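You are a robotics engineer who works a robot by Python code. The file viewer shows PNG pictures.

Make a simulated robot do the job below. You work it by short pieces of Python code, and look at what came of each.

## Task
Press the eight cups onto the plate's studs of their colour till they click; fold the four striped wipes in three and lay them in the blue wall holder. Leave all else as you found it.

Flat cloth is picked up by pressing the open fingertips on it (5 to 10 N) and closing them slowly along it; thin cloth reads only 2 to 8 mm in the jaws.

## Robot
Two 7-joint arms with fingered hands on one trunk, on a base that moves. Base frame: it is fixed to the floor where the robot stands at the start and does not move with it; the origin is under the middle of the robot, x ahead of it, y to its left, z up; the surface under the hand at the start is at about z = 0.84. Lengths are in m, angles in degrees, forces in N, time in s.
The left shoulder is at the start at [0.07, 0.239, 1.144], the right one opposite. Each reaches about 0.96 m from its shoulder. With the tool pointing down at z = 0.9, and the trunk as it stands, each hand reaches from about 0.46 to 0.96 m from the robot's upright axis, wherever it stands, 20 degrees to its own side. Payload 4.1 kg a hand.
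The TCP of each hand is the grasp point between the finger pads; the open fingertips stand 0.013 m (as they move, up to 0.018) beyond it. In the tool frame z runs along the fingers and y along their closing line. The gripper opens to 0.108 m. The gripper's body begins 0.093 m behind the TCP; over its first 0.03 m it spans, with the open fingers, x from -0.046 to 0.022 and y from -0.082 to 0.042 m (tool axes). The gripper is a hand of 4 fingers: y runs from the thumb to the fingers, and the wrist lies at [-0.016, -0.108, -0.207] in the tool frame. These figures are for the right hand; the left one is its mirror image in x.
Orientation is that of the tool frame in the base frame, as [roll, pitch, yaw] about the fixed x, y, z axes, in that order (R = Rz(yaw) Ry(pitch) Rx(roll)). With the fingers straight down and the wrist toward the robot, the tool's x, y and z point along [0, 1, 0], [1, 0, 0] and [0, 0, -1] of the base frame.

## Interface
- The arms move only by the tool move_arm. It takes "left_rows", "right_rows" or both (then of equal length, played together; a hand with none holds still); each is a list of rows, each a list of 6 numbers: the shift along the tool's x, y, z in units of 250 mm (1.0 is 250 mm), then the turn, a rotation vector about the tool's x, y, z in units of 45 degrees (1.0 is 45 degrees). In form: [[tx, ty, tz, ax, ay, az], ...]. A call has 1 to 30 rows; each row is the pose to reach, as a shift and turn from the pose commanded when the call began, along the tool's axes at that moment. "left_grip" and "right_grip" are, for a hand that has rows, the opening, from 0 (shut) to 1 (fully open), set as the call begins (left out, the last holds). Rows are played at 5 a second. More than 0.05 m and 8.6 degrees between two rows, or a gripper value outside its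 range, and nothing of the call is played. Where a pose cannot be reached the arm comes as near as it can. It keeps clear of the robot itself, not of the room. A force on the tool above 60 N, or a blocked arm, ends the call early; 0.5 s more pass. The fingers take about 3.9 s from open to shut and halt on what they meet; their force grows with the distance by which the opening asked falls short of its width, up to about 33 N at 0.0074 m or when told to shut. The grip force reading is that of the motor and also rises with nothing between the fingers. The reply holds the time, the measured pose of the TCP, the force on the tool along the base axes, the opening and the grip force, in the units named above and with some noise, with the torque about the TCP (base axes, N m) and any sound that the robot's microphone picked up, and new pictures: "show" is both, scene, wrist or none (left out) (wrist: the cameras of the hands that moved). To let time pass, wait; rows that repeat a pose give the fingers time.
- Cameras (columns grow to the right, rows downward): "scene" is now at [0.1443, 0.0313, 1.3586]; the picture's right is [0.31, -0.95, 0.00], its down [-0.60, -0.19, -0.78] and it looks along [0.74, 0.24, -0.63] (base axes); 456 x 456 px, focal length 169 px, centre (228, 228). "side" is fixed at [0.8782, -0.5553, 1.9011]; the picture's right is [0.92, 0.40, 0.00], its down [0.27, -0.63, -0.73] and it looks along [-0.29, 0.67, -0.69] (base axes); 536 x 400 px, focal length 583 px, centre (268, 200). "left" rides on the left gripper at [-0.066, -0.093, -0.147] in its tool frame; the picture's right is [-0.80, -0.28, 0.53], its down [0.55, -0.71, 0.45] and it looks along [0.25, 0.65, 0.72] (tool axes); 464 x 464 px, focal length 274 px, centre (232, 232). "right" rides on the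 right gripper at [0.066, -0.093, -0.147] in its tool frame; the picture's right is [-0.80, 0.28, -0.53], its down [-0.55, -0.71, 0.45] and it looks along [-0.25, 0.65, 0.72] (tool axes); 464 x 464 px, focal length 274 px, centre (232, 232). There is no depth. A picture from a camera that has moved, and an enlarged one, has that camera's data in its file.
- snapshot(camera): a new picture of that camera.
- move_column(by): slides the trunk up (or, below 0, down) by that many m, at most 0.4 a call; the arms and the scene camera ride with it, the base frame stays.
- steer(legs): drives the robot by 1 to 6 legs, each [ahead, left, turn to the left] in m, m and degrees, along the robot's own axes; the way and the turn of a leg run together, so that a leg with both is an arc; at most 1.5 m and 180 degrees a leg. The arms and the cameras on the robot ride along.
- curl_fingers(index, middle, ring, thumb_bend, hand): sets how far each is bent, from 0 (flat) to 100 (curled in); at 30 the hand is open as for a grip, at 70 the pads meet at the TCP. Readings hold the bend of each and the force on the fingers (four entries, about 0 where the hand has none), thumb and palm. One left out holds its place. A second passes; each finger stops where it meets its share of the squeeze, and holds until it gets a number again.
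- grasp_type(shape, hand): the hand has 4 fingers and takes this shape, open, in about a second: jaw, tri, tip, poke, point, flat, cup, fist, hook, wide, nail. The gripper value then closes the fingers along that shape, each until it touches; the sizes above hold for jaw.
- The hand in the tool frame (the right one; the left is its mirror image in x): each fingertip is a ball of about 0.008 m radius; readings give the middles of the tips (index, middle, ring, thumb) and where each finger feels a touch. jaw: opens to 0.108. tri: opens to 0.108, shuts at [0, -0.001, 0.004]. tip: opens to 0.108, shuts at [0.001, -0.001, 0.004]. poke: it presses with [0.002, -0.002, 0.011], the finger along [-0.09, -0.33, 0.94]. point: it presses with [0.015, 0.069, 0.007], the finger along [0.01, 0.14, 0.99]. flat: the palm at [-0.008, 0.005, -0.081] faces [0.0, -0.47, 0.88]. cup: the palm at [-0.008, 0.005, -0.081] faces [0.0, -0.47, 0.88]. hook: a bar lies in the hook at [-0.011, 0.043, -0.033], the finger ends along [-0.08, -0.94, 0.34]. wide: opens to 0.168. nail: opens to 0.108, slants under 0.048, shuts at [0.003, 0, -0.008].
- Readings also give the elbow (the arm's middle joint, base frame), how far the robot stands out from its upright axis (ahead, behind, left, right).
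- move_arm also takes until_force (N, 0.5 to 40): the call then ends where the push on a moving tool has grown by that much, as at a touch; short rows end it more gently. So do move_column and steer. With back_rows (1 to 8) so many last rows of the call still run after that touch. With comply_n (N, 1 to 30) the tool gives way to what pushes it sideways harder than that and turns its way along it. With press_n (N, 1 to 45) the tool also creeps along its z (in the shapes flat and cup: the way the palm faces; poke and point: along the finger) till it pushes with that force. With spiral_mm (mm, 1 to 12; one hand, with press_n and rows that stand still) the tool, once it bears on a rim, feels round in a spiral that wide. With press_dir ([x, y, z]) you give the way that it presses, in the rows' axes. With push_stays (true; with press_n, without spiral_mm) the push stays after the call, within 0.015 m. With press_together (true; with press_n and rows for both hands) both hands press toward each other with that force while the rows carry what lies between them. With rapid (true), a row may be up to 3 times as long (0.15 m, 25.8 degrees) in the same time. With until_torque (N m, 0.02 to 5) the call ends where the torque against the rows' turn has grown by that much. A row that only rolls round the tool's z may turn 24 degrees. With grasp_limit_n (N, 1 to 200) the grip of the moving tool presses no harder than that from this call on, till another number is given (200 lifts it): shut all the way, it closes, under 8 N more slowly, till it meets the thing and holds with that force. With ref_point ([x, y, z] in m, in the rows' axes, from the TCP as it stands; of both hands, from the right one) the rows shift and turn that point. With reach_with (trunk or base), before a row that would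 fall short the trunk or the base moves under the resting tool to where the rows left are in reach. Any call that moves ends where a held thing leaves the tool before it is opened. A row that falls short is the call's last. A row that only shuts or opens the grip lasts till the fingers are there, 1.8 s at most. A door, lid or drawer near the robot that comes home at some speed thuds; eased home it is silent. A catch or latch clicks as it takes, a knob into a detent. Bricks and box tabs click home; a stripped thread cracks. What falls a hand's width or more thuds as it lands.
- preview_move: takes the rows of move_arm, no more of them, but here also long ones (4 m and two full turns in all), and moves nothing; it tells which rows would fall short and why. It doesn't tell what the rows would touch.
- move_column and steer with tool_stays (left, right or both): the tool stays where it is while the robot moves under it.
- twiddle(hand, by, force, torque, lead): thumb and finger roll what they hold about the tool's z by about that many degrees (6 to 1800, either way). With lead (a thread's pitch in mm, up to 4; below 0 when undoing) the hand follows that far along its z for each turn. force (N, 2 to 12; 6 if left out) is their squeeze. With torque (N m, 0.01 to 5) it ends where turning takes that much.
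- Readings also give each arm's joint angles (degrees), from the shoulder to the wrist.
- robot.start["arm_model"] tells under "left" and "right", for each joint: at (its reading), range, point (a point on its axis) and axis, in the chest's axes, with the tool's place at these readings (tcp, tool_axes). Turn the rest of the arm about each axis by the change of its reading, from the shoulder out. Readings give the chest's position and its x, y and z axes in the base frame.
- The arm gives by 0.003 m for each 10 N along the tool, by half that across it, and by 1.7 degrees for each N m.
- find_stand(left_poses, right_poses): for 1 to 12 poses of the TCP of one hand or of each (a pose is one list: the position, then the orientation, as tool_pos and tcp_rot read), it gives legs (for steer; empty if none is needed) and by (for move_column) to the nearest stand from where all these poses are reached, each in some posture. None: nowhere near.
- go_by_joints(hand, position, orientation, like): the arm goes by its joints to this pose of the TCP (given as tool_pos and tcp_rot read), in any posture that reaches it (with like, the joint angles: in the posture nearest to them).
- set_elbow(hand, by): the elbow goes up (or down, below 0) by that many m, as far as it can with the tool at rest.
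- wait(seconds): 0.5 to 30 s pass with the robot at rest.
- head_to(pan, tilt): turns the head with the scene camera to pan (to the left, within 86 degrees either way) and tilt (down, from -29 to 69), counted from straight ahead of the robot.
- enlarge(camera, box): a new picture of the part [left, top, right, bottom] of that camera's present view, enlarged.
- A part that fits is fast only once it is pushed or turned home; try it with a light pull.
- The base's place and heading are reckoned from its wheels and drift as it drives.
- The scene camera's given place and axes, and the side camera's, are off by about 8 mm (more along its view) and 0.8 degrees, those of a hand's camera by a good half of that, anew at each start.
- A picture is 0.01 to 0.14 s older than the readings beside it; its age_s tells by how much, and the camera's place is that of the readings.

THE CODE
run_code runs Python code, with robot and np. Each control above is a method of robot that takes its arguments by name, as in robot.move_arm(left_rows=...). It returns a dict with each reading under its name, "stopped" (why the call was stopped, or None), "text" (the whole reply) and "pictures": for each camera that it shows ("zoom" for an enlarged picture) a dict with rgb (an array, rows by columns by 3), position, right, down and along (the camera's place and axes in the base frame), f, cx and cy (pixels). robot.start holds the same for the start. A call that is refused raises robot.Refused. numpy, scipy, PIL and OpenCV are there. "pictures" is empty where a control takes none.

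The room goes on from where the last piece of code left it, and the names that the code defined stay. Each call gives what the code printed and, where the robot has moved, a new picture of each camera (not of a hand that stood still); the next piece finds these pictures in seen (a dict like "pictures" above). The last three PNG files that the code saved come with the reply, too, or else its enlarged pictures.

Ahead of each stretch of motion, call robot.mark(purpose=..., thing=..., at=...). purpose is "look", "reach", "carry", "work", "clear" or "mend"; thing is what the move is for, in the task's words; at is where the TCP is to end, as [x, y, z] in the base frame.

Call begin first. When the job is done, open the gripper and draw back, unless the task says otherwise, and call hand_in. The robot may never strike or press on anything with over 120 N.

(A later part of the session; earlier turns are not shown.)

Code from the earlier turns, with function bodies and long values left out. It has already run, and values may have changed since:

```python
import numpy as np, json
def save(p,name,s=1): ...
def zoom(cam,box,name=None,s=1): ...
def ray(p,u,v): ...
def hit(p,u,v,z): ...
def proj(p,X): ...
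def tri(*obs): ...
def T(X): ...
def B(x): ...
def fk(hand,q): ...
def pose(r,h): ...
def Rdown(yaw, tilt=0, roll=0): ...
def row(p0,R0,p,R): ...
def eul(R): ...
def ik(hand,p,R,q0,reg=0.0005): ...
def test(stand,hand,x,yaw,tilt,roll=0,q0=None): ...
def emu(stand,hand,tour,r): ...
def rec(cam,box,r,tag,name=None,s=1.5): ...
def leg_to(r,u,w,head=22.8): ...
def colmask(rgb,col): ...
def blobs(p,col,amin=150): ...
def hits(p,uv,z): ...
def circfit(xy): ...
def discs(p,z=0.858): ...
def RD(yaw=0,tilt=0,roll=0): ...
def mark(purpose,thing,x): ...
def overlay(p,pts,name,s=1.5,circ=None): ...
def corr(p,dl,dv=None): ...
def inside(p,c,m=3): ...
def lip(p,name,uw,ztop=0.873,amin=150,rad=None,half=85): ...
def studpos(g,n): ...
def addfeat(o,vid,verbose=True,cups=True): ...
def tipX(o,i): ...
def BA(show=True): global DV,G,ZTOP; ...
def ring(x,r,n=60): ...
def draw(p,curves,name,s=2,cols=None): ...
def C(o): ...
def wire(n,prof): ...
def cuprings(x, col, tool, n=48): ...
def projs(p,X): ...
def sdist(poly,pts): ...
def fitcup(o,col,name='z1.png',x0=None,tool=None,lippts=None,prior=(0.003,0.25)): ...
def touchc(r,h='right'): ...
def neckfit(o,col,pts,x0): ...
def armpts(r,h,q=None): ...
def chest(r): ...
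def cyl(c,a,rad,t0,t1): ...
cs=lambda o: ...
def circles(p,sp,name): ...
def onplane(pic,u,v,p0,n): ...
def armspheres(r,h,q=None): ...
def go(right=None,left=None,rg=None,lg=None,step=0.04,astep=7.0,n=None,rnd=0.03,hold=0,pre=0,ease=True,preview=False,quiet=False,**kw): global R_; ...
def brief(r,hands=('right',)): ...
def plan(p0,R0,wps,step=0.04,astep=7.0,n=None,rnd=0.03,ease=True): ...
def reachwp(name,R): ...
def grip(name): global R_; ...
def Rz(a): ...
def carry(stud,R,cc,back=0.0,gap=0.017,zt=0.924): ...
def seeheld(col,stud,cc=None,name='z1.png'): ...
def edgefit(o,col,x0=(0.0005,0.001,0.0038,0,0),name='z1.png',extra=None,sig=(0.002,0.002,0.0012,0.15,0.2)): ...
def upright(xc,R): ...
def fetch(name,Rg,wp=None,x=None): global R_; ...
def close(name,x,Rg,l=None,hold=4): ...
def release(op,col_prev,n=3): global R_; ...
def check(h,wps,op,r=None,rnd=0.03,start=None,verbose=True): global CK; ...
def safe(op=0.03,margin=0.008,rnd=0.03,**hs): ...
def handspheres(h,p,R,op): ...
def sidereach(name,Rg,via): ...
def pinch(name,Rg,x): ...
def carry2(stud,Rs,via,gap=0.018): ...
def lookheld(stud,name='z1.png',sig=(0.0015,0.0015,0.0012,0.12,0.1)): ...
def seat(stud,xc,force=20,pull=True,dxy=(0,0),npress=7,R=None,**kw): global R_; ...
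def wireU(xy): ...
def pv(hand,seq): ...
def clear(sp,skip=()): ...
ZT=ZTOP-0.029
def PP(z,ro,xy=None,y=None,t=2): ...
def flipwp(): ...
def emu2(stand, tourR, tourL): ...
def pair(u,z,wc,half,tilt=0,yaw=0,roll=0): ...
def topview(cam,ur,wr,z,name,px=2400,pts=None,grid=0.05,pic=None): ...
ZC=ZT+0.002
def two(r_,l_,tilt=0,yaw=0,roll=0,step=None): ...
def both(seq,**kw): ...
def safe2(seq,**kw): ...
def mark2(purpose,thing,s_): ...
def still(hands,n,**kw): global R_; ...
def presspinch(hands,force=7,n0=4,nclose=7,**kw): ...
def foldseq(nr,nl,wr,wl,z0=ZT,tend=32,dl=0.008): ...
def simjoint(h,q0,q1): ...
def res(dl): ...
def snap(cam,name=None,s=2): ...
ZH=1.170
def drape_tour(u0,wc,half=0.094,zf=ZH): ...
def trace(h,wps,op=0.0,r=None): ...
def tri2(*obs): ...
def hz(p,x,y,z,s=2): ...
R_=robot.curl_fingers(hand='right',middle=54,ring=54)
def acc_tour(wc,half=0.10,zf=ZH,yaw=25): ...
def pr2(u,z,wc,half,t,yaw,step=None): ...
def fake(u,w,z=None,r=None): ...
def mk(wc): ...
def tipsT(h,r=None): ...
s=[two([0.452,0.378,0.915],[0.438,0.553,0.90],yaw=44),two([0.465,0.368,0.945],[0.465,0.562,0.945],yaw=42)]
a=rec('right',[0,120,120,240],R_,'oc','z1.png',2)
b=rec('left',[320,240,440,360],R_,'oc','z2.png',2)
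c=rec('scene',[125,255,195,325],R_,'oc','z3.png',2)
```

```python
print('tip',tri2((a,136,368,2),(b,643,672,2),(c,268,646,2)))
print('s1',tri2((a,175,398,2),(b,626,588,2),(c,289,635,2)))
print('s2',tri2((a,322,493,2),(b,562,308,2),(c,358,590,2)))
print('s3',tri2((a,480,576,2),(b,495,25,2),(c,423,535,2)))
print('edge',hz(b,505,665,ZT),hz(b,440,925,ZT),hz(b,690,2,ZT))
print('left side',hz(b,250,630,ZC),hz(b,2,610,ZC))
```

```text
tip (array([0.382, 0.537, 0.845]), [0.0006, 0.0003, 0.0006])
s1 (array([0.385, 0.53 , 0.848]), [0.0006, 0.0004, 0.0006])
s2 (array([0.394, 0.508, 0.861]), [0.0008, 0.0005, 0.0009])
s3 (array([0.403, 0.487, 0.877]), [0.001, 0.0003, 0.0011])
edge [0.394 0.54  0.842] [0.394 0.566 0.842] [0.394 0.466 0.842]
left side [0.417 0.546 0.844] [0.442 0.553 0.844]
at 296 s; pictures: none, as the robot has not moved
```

```python
for yaw,tilt,roll in [(0,45,0),(-15,45,0),(-30,45,0),(0,35,0),(-15,35,0),(-15,45,-10)]:
    Rm=RD(yaw,tilt,roll)
    w=[(B([0.42,0.54,0.91]),RD((yaw-42)/2,tilt*0.6,roll/2)),(B([0.39,0.515,0.872]),Rm),(B([0.42,0.51,0.868]),Rm)]
    print(yaw,tilt,roll,pv('left',w)); check('left',w,0.04)
```

```text
0 45 0 every row is in reach
left arm (0.1694, 'table', [0.42, 0.51, 0.868]) hand (0.0829, 'tools', [0.457, 0.558, 0.937]) ikerr 0.0 q [-38.   3.  -8. 113. -24.   6.  25.]
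-15 45 0 every row is in reach
left arm (0.1608, 'table', [0.42, 0.51, 0.868]) hand (0.0827, 'tools', [0.456, 0.558, 0.936]) ikerr 0.0 q [-35.  23. -14. 112. -10.  10.  22.]
-30 45 0 every row is in reach
left arm (0.1368, 'tools', [0.42, 0.51, 0.868]) hand (0.0787, 'tools', [0.427, 0.543, 0.915]) ikerr 0.0 q [-30.  41. -22. 110.   3.  18.  20.]
0 35 0 every row is in reach
left arm (0.1727, 'table', [0.42, 0.51, 0.868]) hand (0.0832, 'tools', [0.456, 0.558, 0.937]) ikerr 0.0 q [-36.  13. -13. 117. -32. -10.  40.]
-15 35 0 every row is in reach
left arm (0.1683, 'table', [0.42, 0.51, 0.868]) hand (0.0831, 'tools', [0.454, 0.557, 0.935]) ikerr 0.0 q [-34.  29. -17. 118. -15.  -5.  33.]
-15 45 -10 every row is in reach
left arm (0.1463, 'table', [0.42, 0.51, 0.868]) hand (0.0797, 'tools', [0.431, 0.545, 0.918]) ikerr 0.0 q [-33.  34. -19. 111.   2.  14.  25.]
at 296 s; pictures: scene, side
```

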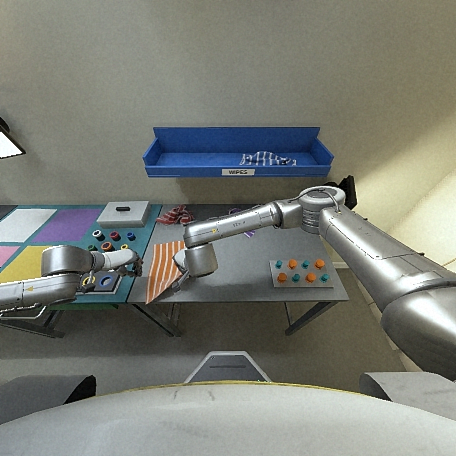

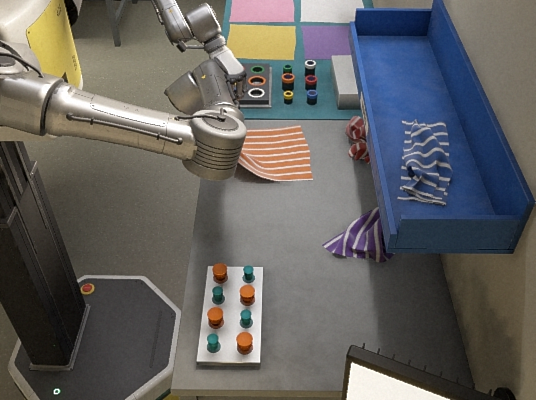

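```python
Rm=RD(-10,40); off=T(Rm@np.array([0.002,-0.0275,0.003]))
th=[(0.372,0.514,0.872),(0.378,0.512,0.848),(0.397,0.511,0.8525)]
w=[(B([0.42,0.54,0.93]),RD(-25,22))]+[(B(np.array(t)-off),Rm,s) for t,s in zip(th,(0.03,0.015,0.012))]
if safe(op=0.038,left=w,rnd=0.008):
    mark('mend','orange striped wipe',T(w[-1][0]))
    go(left=w,lg=0.35,step=0.03,rnd=0.008)
    print(tipsT('left'))
    a=rec('right',[0,90,160,250],R_,'oc','z1.png',2); b=rec('left',[184,200,384,400],R_,'oc','z2.png',2)
```

```text
left arm (0.1758, 'table', [0.415, 0.506, 0.872]) hand (0.0854, 'tools', [0.455, 0.557, 0.94]) ikerr 0.0 q [-37.  19. -13. 116. -21.   1.  32.]
t=298.4 stopped=None
 left: T=[0.4162 0.5058 0.8719] y=[ 0.757 -0.132  0.64 ] z=[ 0.631 -0.108 -0.768] F=[-1.3  1.   1.2] open=0.0376 gf=0.0 ff=[0.0, 0.0, 0.0, 0.0, 0.1, 0.0] q=[-37.  19. -13. 115. -29.   2.  39.]
[[0.4376 0.4934 0.8844]
 [0.4417 0.5107 0.8863]
 [0.4418 0.5302 0.8903]
 [0.3974 0.5105 0.8519]]
at 299 s; pictures: scene, left, side, z1.png, z2.png
```

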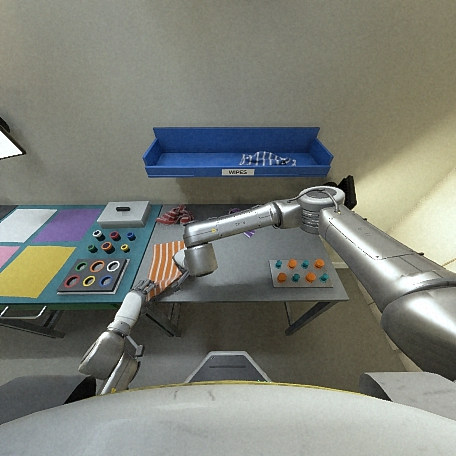

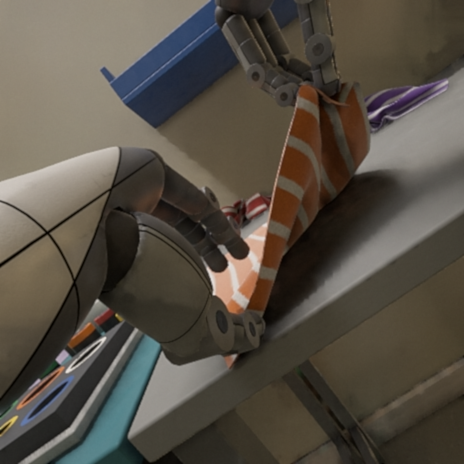

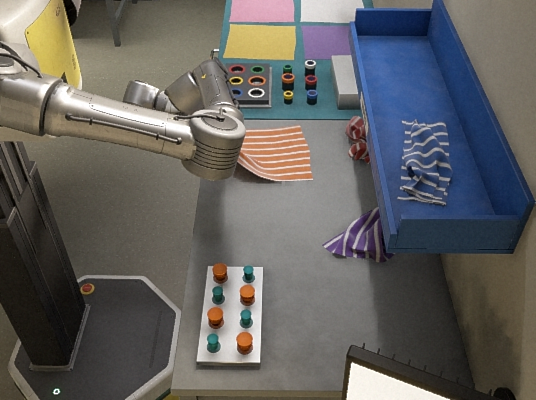

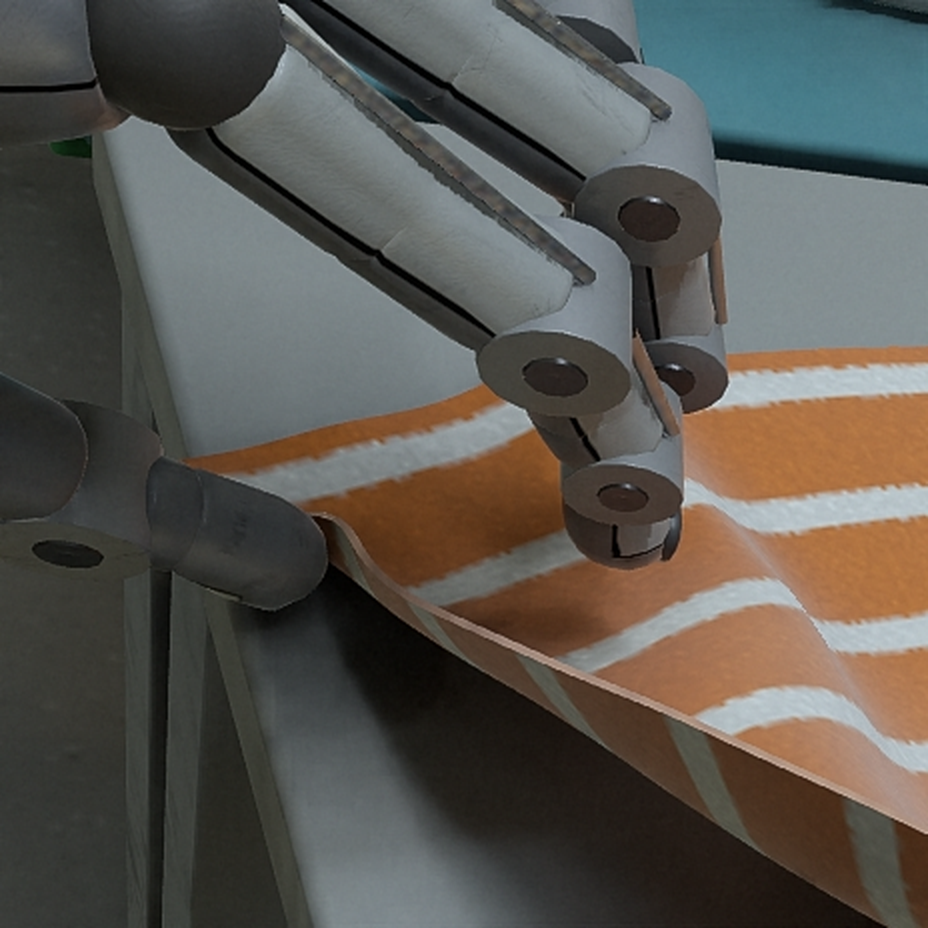

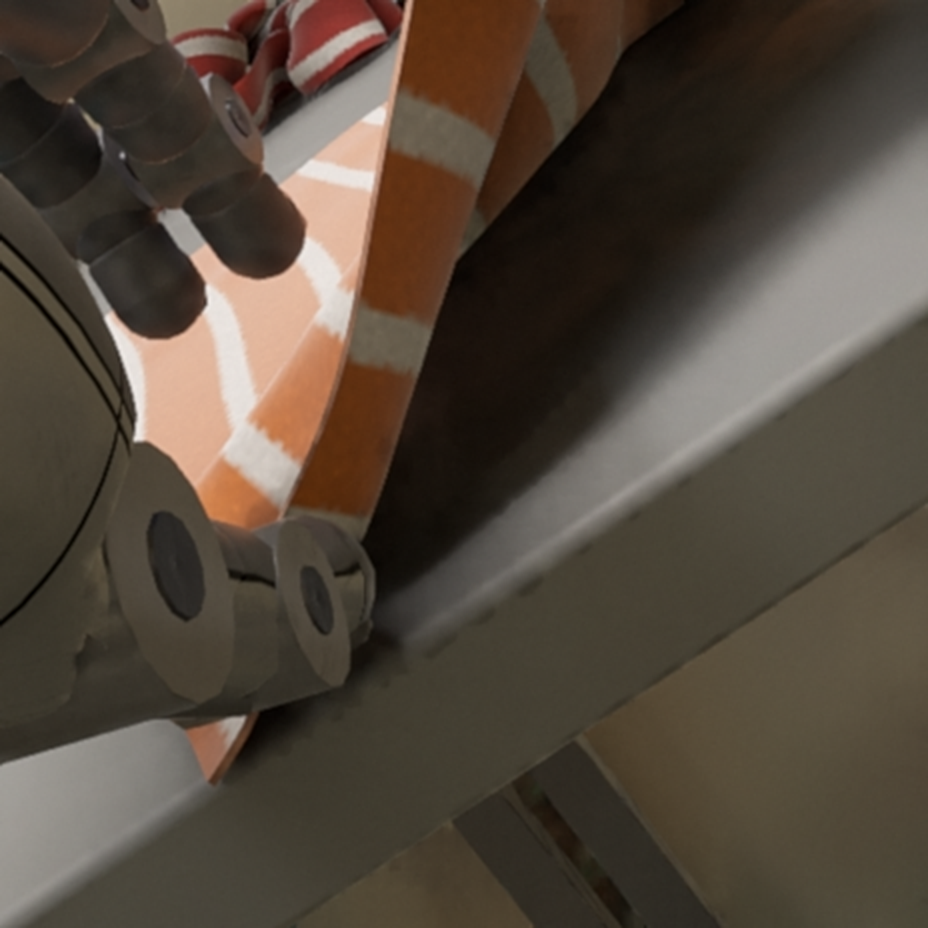

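```python
def atthumb(t,Rm,op,h='left'):
    m=1 if h=='left' else -1
    return B(np.array(t)-T(Rm@np.array([0.001*m,-(op/2+0.0088),0.003])))
w=[(atthumb((0.400,0.511,0.8525),RD(-10,24),0.022),RD(-10,24)),(atthumb((0.404,0.510,0.8512),RD(-8,4),0.02),RD(-8,4))]
if safe(op=0.02,left=w,rnd=0.008):
    mark('mend','orange striped wipe',T(w[-1][0]))
    go(left=w,lg=0.19,step=0.02,rnd=0.008)
    print(tipsT('left'))
    a=rec('right',[0,90,160,250],R_,'oc','z1.png',2); b=rec('left',[184,200,384,400],R_,'oc','z2.png',2)
```

```text
left arm (0.1766, 'table', [0.416, 0.506, 0.869]) hand (0.1172, 'tools', [0.419, 0.507, 0.86]) ikerr 0.0 q [-17.  45. -32. 129.  -1. -55.  44.]
t=300.6 stopped=None
 left: T=[0.4215 0.5063 0.8558] y=[ 0.988 -0.141  0.07 ] z=[ 0.069 -0.01  -0.998] F=[-1.   0.8  1. ] open=0.0212 gf=0.2 ff=[0.0, 0.0, 0.1, 0.1, 0.0, 0.0] q=[-16.  49. -35. 130.  -4. -54.  50.]
[[0.4386 0.4951 0.8523]
 [0.4407 0.5142 0.8535]
 [0.4428 0.5306 0.857 ]
 [0.4041 0.5097 0.8516]]
at 301 s; pictures: scene, left, side, z1.png, z2.png
```

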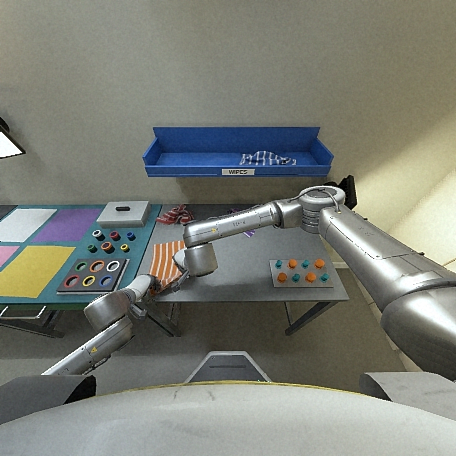

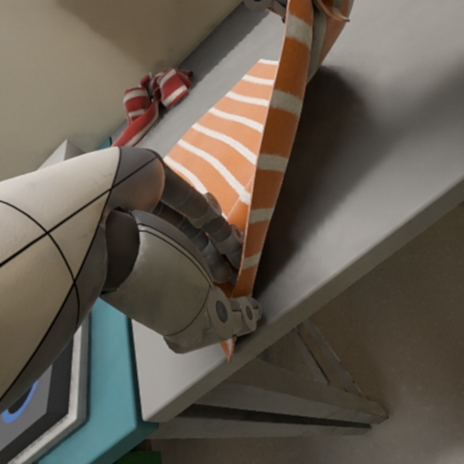

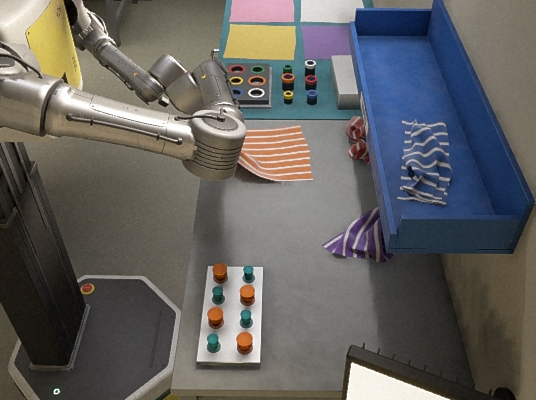

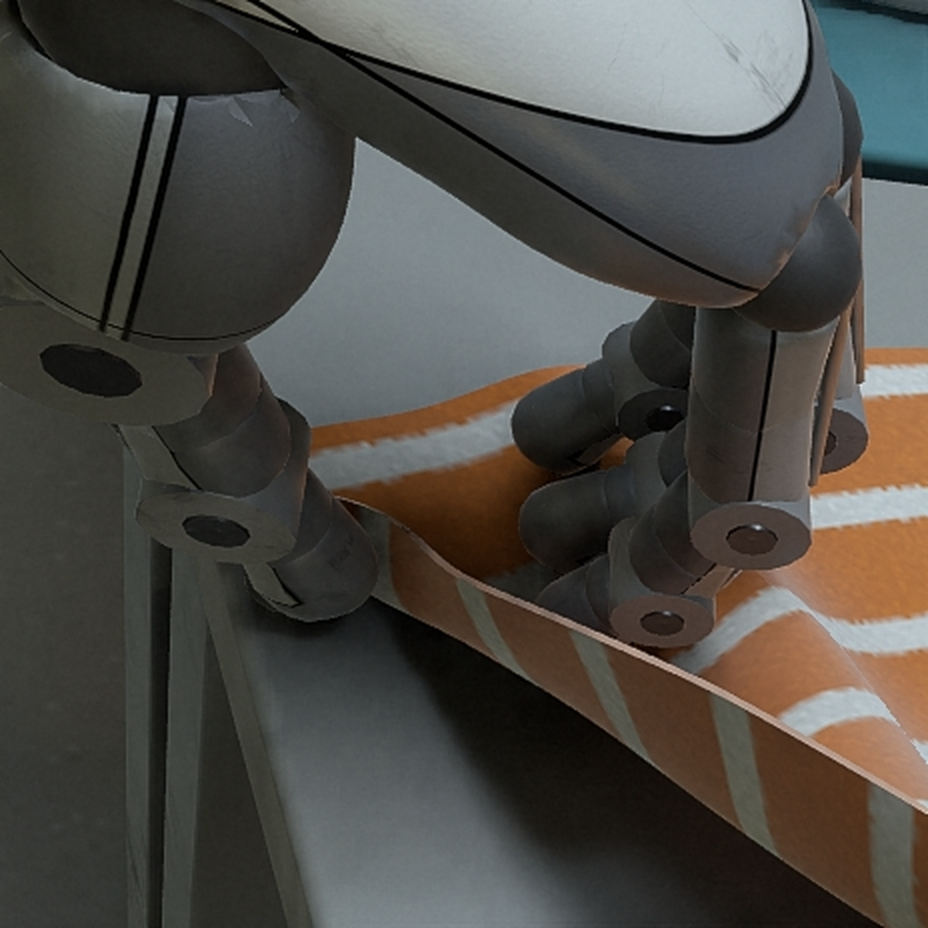

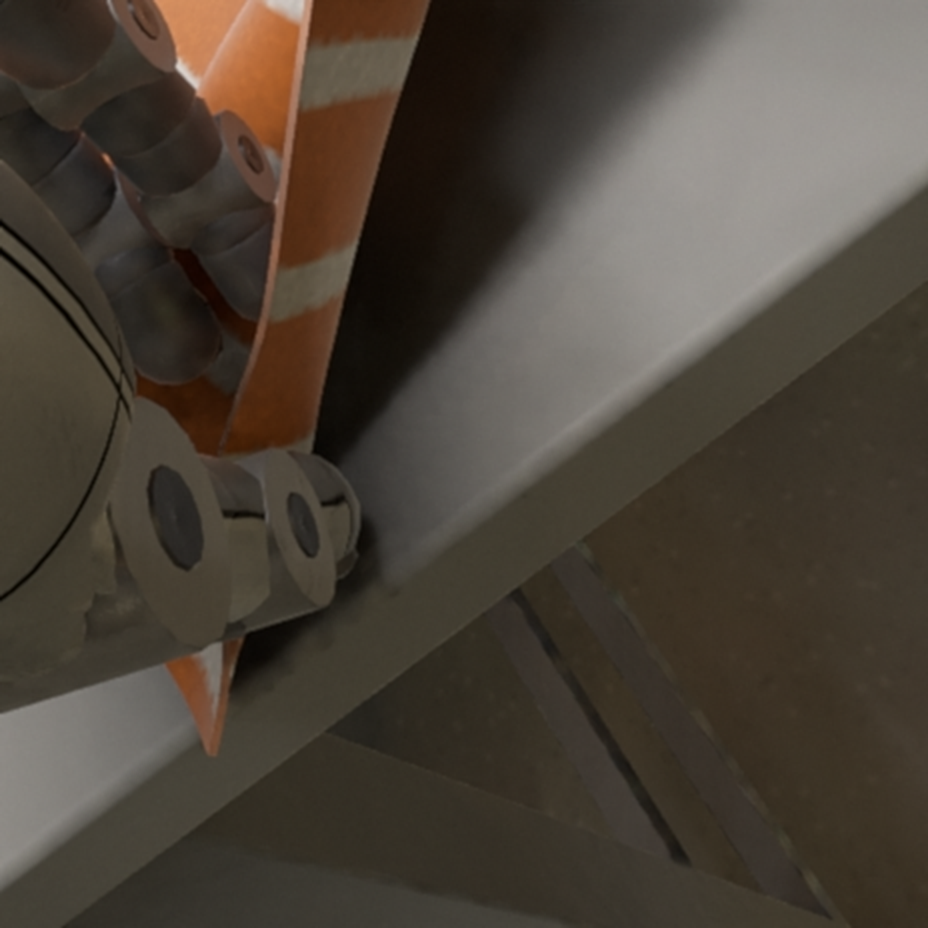

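```python
still(['left'],5,press_n=4,left_grip=0.0)
s=[((B([0.465,0.362,0.95]),RD(40,0)),(B([0.44,0.525,0.90]),RD(-12,4))),((B([0.475,0.355,0.965]),RD(35,2)),(B([0.475,0.545,0.965]),RD(-15,4)))]
mark2('carry','orange striped wipe',s[-1])
both(s,step=0.025)
a=rec('right',[0,0,300,340],R_,'oc','z2.png',2); b=rec('left',[164,150,400,400],R_,'oc','z3.png',2)
```

```text
t=303.9 stopped=None
 left: T=[0.4226 0.5055 0.8544] y=[ 0.987 -0.141  0.071] z=[ 0.071 -0.01  -0.997] F=[-0.6 -0.2  5.2] open=0.0 gf=14.8 ff=[0.0, 0.1, 0.0, 0.0, 0.2, 0.0] q=[-16.  49. -35. 130.  -4. -54.  50.]
  [left_mean force]: [-1.25, 0.38, 4.22]
t=306.1 stopped=None
 right: T=[0.475  0.3569 0.9658] y=[0.822 0.569 0.035] z=[ 0.028  0.021 -0.999] F=[-1.   8.9  0. ] open=0.0004 gf=14.9 ff=[0.1, 0.0, 0.1, 0.0, 0.1, 0.1] q=[  74.   19.  -83.  108. -146.   73. -103.]
 left: T=[0.4736 0.5439 0.9653] y=[ 0.964 -0.258  0.068] z=[ 0.065 -0.019 -0.998] F=[ 0.4 -5.4 -1.2] open=0.0 gf=14.7 ff=[0.0, 0.0, 0.0, 0.0, 0.0, 0.0] q=[ -7.  68. -28. 138.  20. -55.  48.]
at 308 s; pictures: scene, right, left, side, z2.png, z3.png
```

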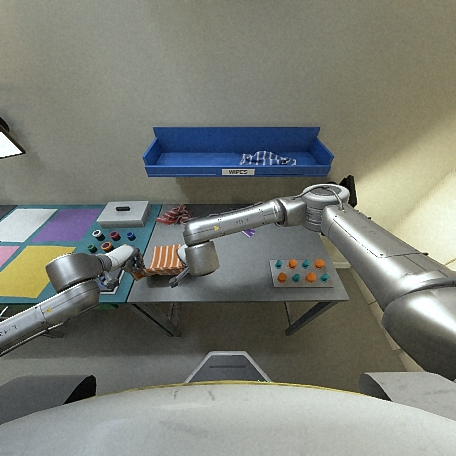

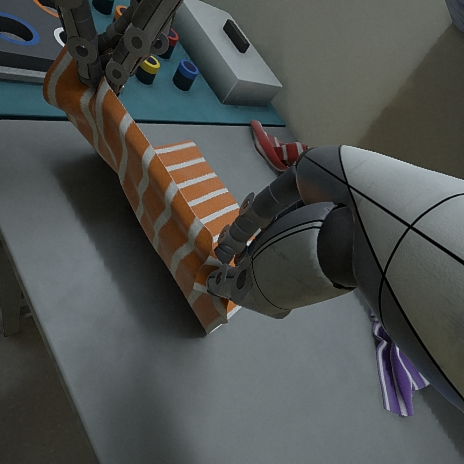

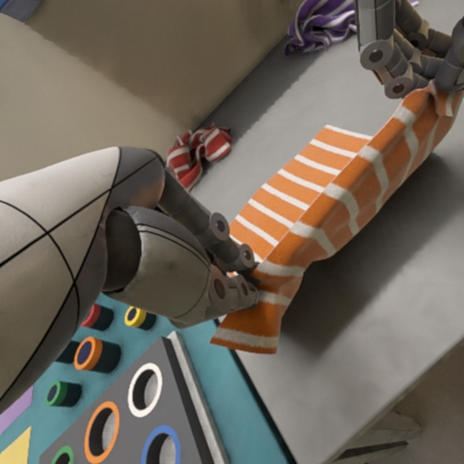

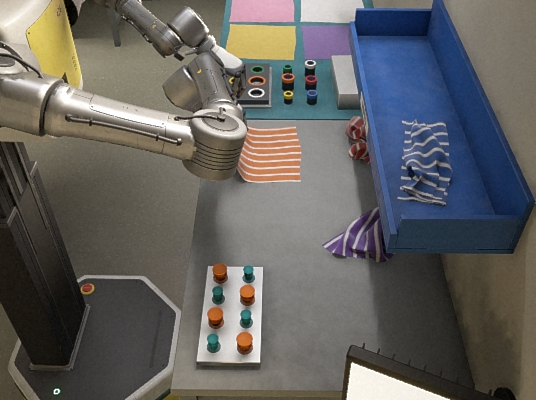

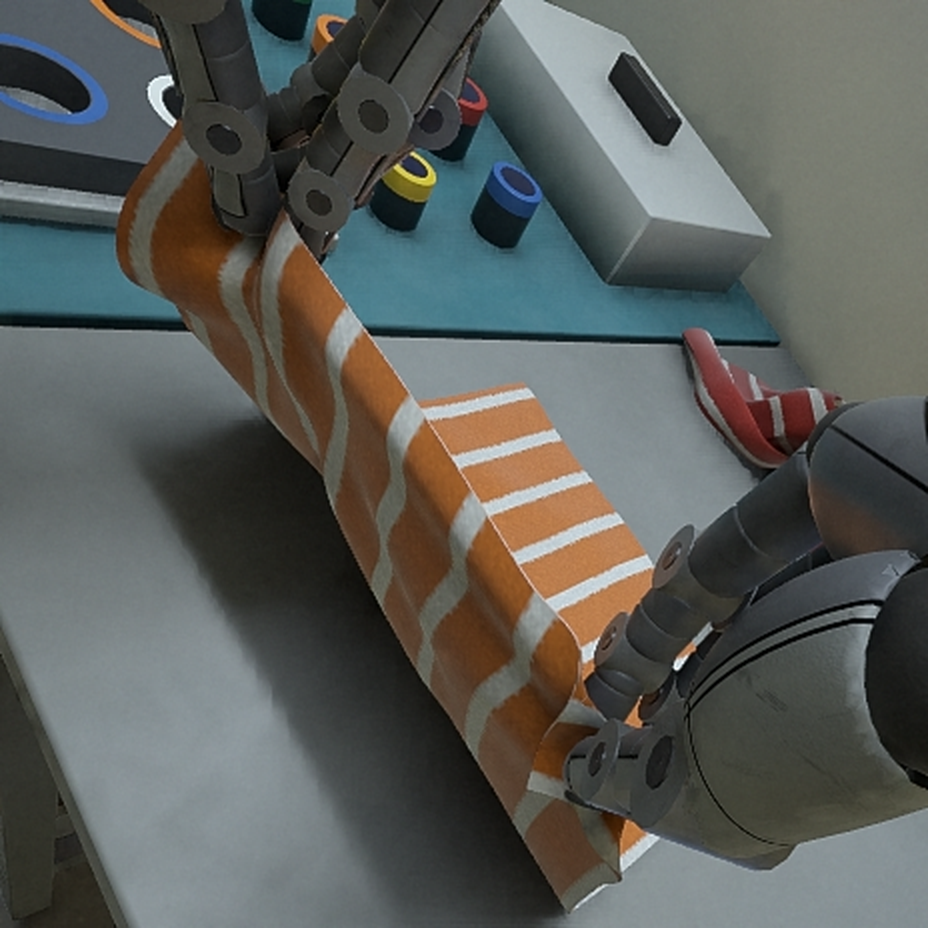

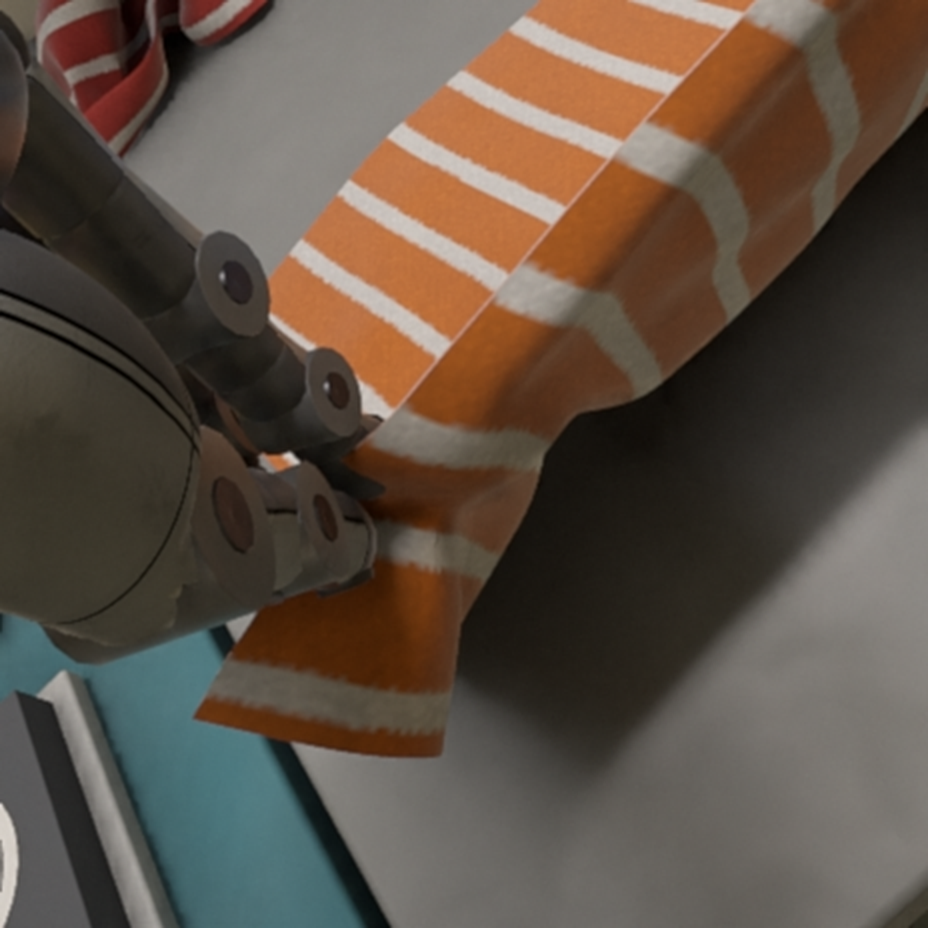

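```python
def p2(u,z,wr,wl,t,yr,yl=None,du=0,dz=0,step=None):
    yl=-yr if yl is None else yl
    a=(B([u,wr,z]),RD(yr,t)); b=(B([u+du,wl,z+dz]),RD(yl,t))
    return (a+(step,),b+(step,)) if step else (a,b)
sp=0.175; wr=0.245
seq=[p2(0.49,1.0,0.362,0.362+sp,4,32,-14),p2(0.60,1.19,0.345,0.345+sp,10,24,-12),p2(0.70,1.50,0.29,0.29+sp,22,14,-10),p2(0.80,1.535,wr+0.01,wr+0.01+sp,28,10,-8),p2(0.93,1.495,wr,wr+sp,34,10,-8,step=0.028)]
if safe2(seq,op=0.0,rnd=0.06):
    mark2('carry','orange striped wipe',seq[-1])
    both(seq,step=0.04,rnd=0.06)
    a=rec('side',[330,0,536,154],R_,'l1','z1.png',2); b=rec('scene',[140,50,270,180],R_,'l1','z2.png',2)
```

```text
right arm (0.1974, 'wall', [0.93, 0.245, 1.495]) hand (0.0388, 'wall', [0.93, 0.245, 1.495]) ikerr 0.0 q [ 107.   23.  -53.   30. -125.   49. -155.]
left arm (0.2127, 'wall', [0.93, 0.42, 1.495]) hand (0.0397, 'wall', [0.93, 0.42, 1.495]) ikerr 0.0 q [ 87.  42. -41.  67.  44. -59.  33.]
t=317.9 stopped=None
 right: T=[0.9309 0.2443 1.4948] y=[0.816 0.151 0.558] z=[ 0.55   0.095 -0.83 ] F=[1.  0.2 1.1] open=0.0004 gf=15.6 ff=[0.0, 0.0, 0.1, 0.0, 0.0, 0.1] q=[ 107.   24.  -54.   34. -125.   50. -153.]
 left: T=[0.9287 0.4213 1.4957] y=[ 0.821 -0.113  0.559] z=[ 0.555 -0.072 -0.829] F=[-0.5  0.   1.3] open=0.0 gf=15.1 ff=[0.1, 0.0, 0.0, 0.0, 0.1, 0.0] q=[ 87.  43. -41.  70.  43. -61.  35.]
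at 320 s; pictures: scene, right, left, side, z1.png, z2.png
```

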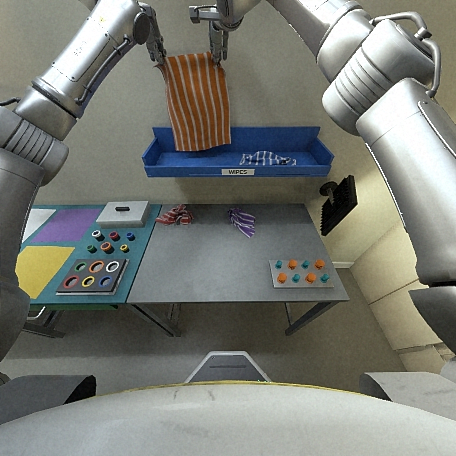

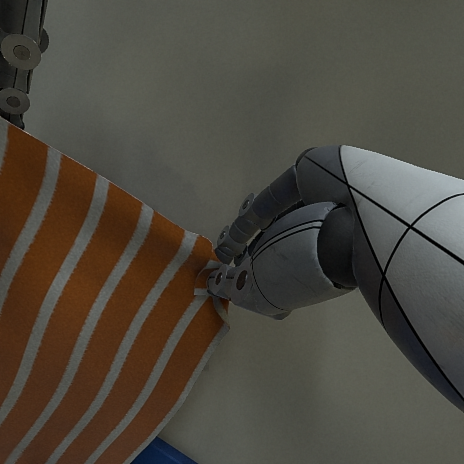

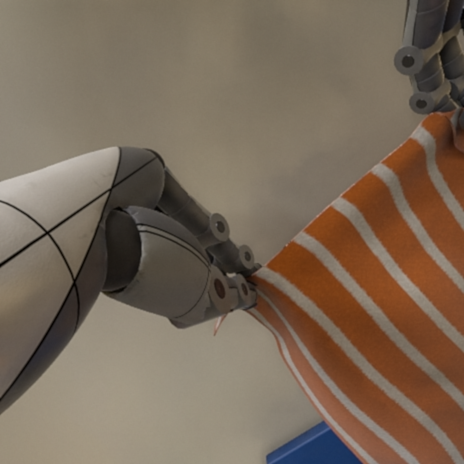

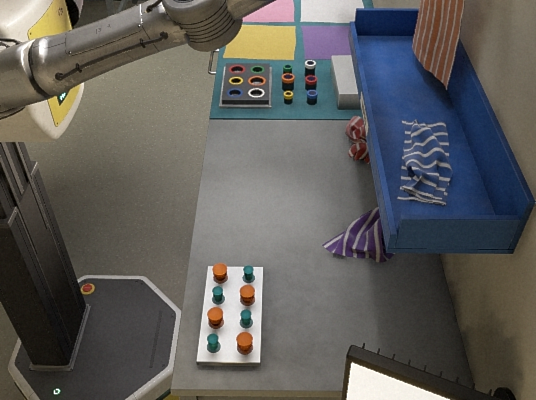

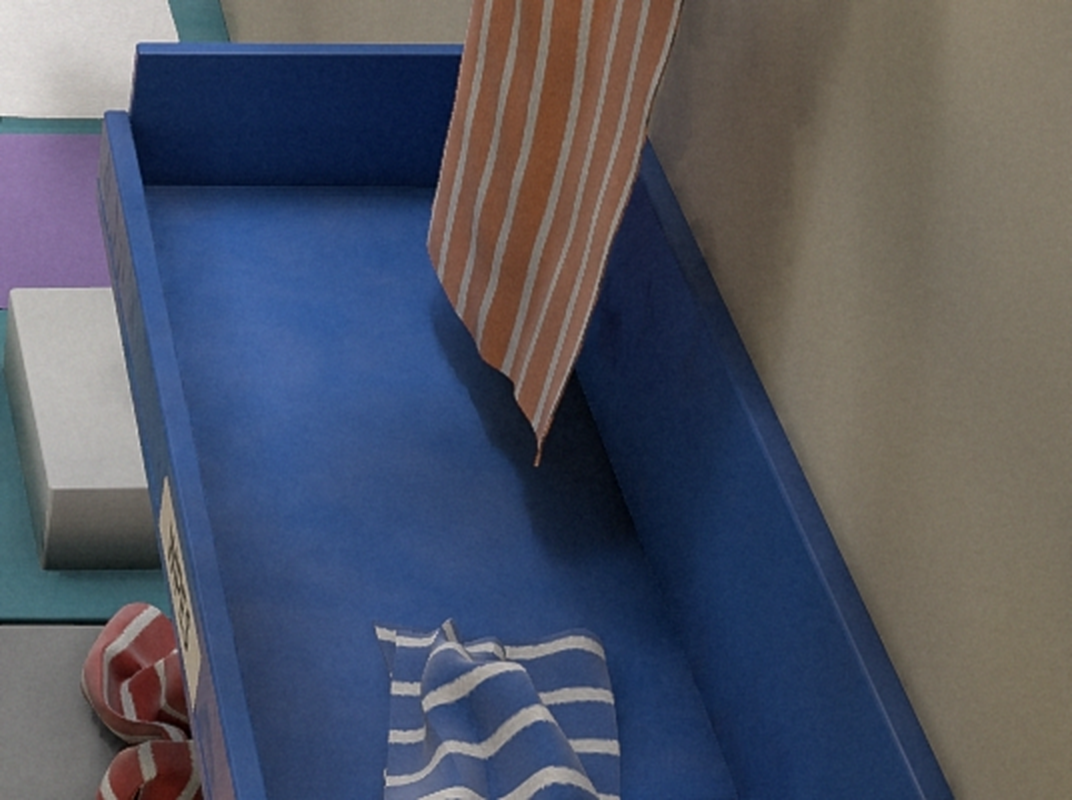

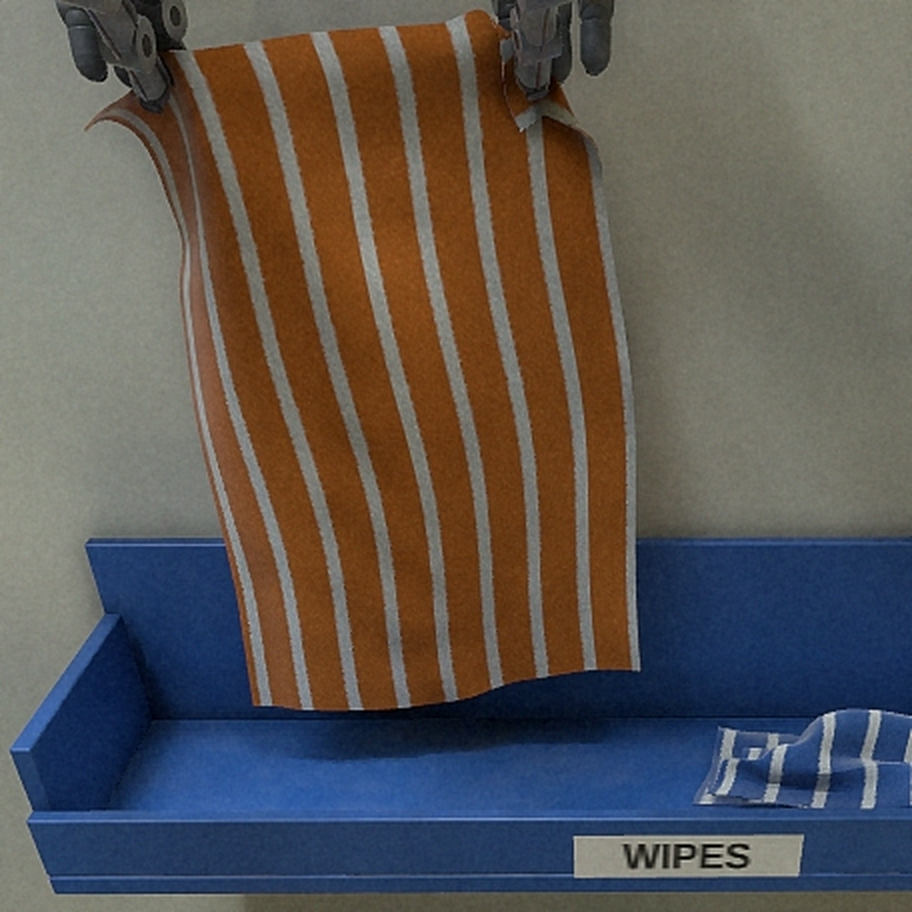

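```python
print('LB',tri2((a,428,250,2),(b,252,705,2)))
print('RB',tri2((a,536,466,2),(b,640,671,2)))
print('mid',tri2((a,480,347,2),(b,355,709,2)),tri2((a,506,376,2),(b,450,699,2)))
```

```text
LB (array([0.928, 0.437, 1.199]), [0.0078, 0.0078])
RB (array([0.924, 0.193, 1.229]), [0.0, 0.0])
mid (array([0.945, 0.374, 1.187]), [0.0099, 0.0099]) (array([0.94 , 0.313, 1.201]), [0.0035, 0.0035])
at 320 s; pictures: none, as the robot has not moved
```

```python
dzr=0.018; wr=0.245; wl=wr+0.1745
def q2(u,h,t,yr=10,yl=-8,dur=0,dz=dzr,zf=ZH,step=None):
    a=(B([u+dur,wr,zf+h-dz]),RD(yr,t)); b=(B([u,wl,zf+h]),RD(yl,t))
    return (a+(step,),b+(step,)) if step else (a,b)
seq=[q2(0.937,0.289,32),q2(0.915,0.272,30),q2(0.826,0.181,20)]
if safe2(seq,op=0.0,rnd=0.01):
    mark2('work','orange striped wipe',seq[-1])
    both(seq,step=0.02,rnd=0.01)
    a=rec('side',[330,0,536,154],R_,'l1','z1.png',2); b=rec('scene',[140,70,270,200],R_,'l1','z2.png',2)
```

```text
right arm (0.1874, 'wall', [0.933, 0.245, 1.439]) hand (0.0331, 'wall', [0.935, 0.245, 1.457]) ikerr 0.0 q [  96.   34.  -61.   69. -127.   66. -131.]
left arm (0.2045, 'wall', [0.934, 0.42, 1.459]) hand (0.0345, 'wall', [0.934, 0.42, 1.459]) ikerr 0.0 q [ 71.  51. -40.  97.  46. -75.  46.]
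t=324.4 stopped=None
 right: T=[0.8247 0.2452 1.3326] y=[0.926 0.157 0.344] z=[ 0.338  0.061 -0.939] F=[ 1.6 -0.6  1.1] open=0.0004 gf=15.3 ff=[0.1, 0.0, 0.0, 0.0, 0.0, 0.1] q=[  96.   34.  -60.   70. -128.   67. -130.]
 left: T=[0.8259 0.4196 1.3509] y=[ 0.929 -0.134  0.344] z=[ 0.34  -0.053 -0.939] F=[-1.9  0.6 -0.4] open=0.0 gf=14.7 ff=[0.1, 0.1, 0.1, 0.0, 0.1, 0.1] q=[ 71.  51. -40.  98.  46. -76.  46.]
at 325 s; pictures: scene, right, left, side, z1.png, z2.png
```

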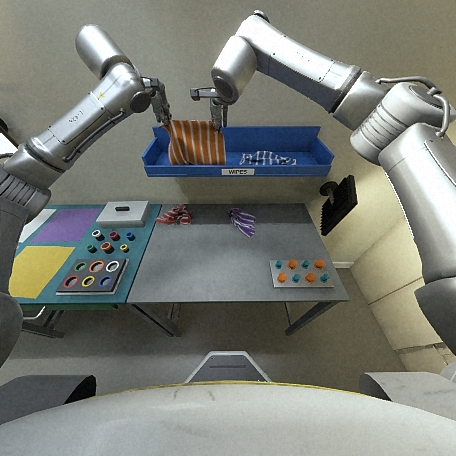

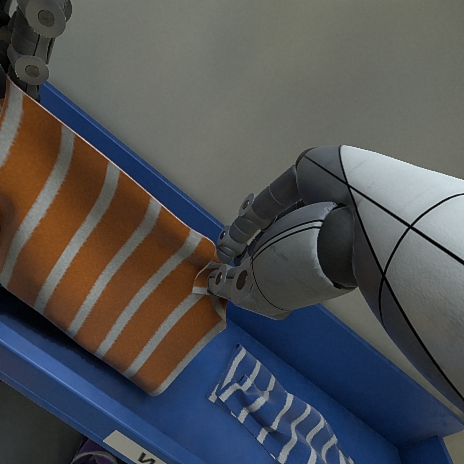

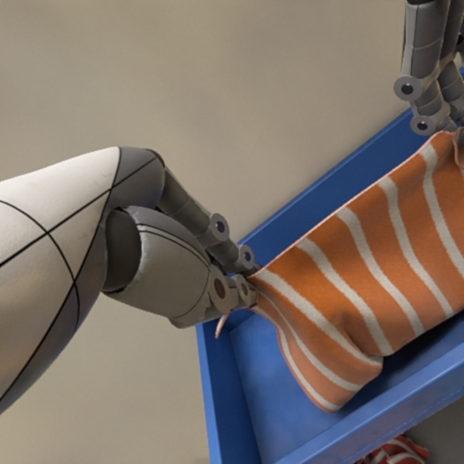

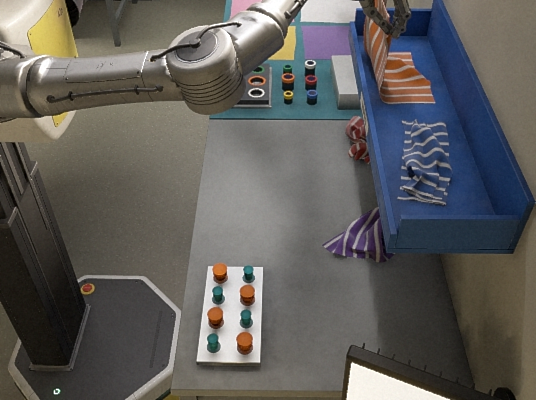

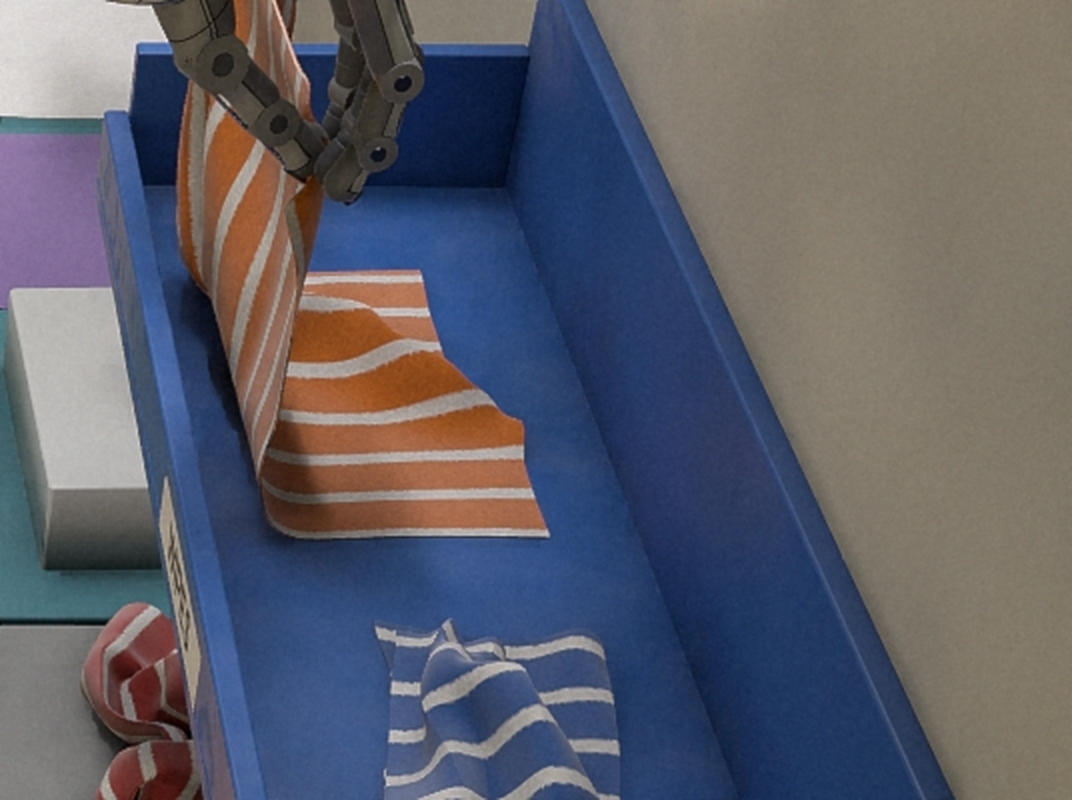

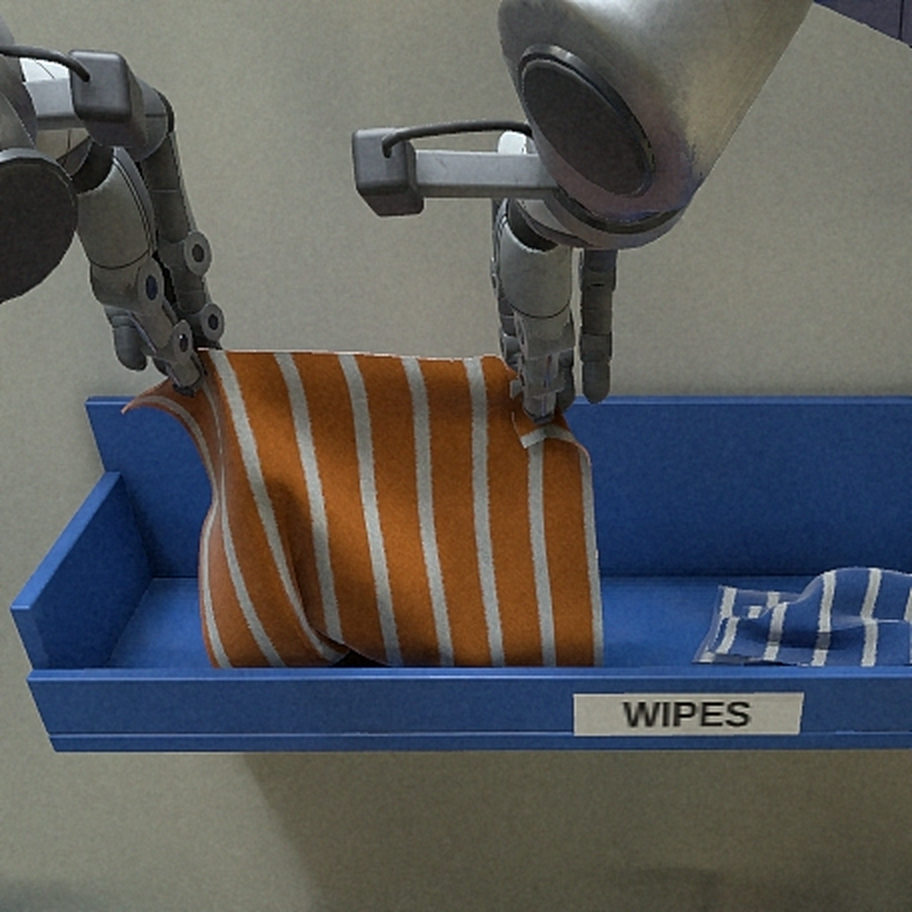

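```python
for x,y in [(549,538),(421,270),(523,450),(436,330),(290,536),(268,515)]: print(hz(a,x,y,ZH+0.002))
c=rec('left',[240,240,464,464],R_,'l1','z1.png',2); d=rec('right',[0,180,240,420],R_,'l1','z2.png',2); e=rec('side',[355,30,445,110],R_,'l1','z3.png',2)
```

```text
[0.947 0.226 1.172]
[0.929 0.451 1.172]
[0.948 0.294 1.172]
[0.927 0.396 1.172]
[0.838 0.226 1.172]
[0.83  0.242 1.172]
at 325 s; pictures: z1.png, z2.png, z3.png
```

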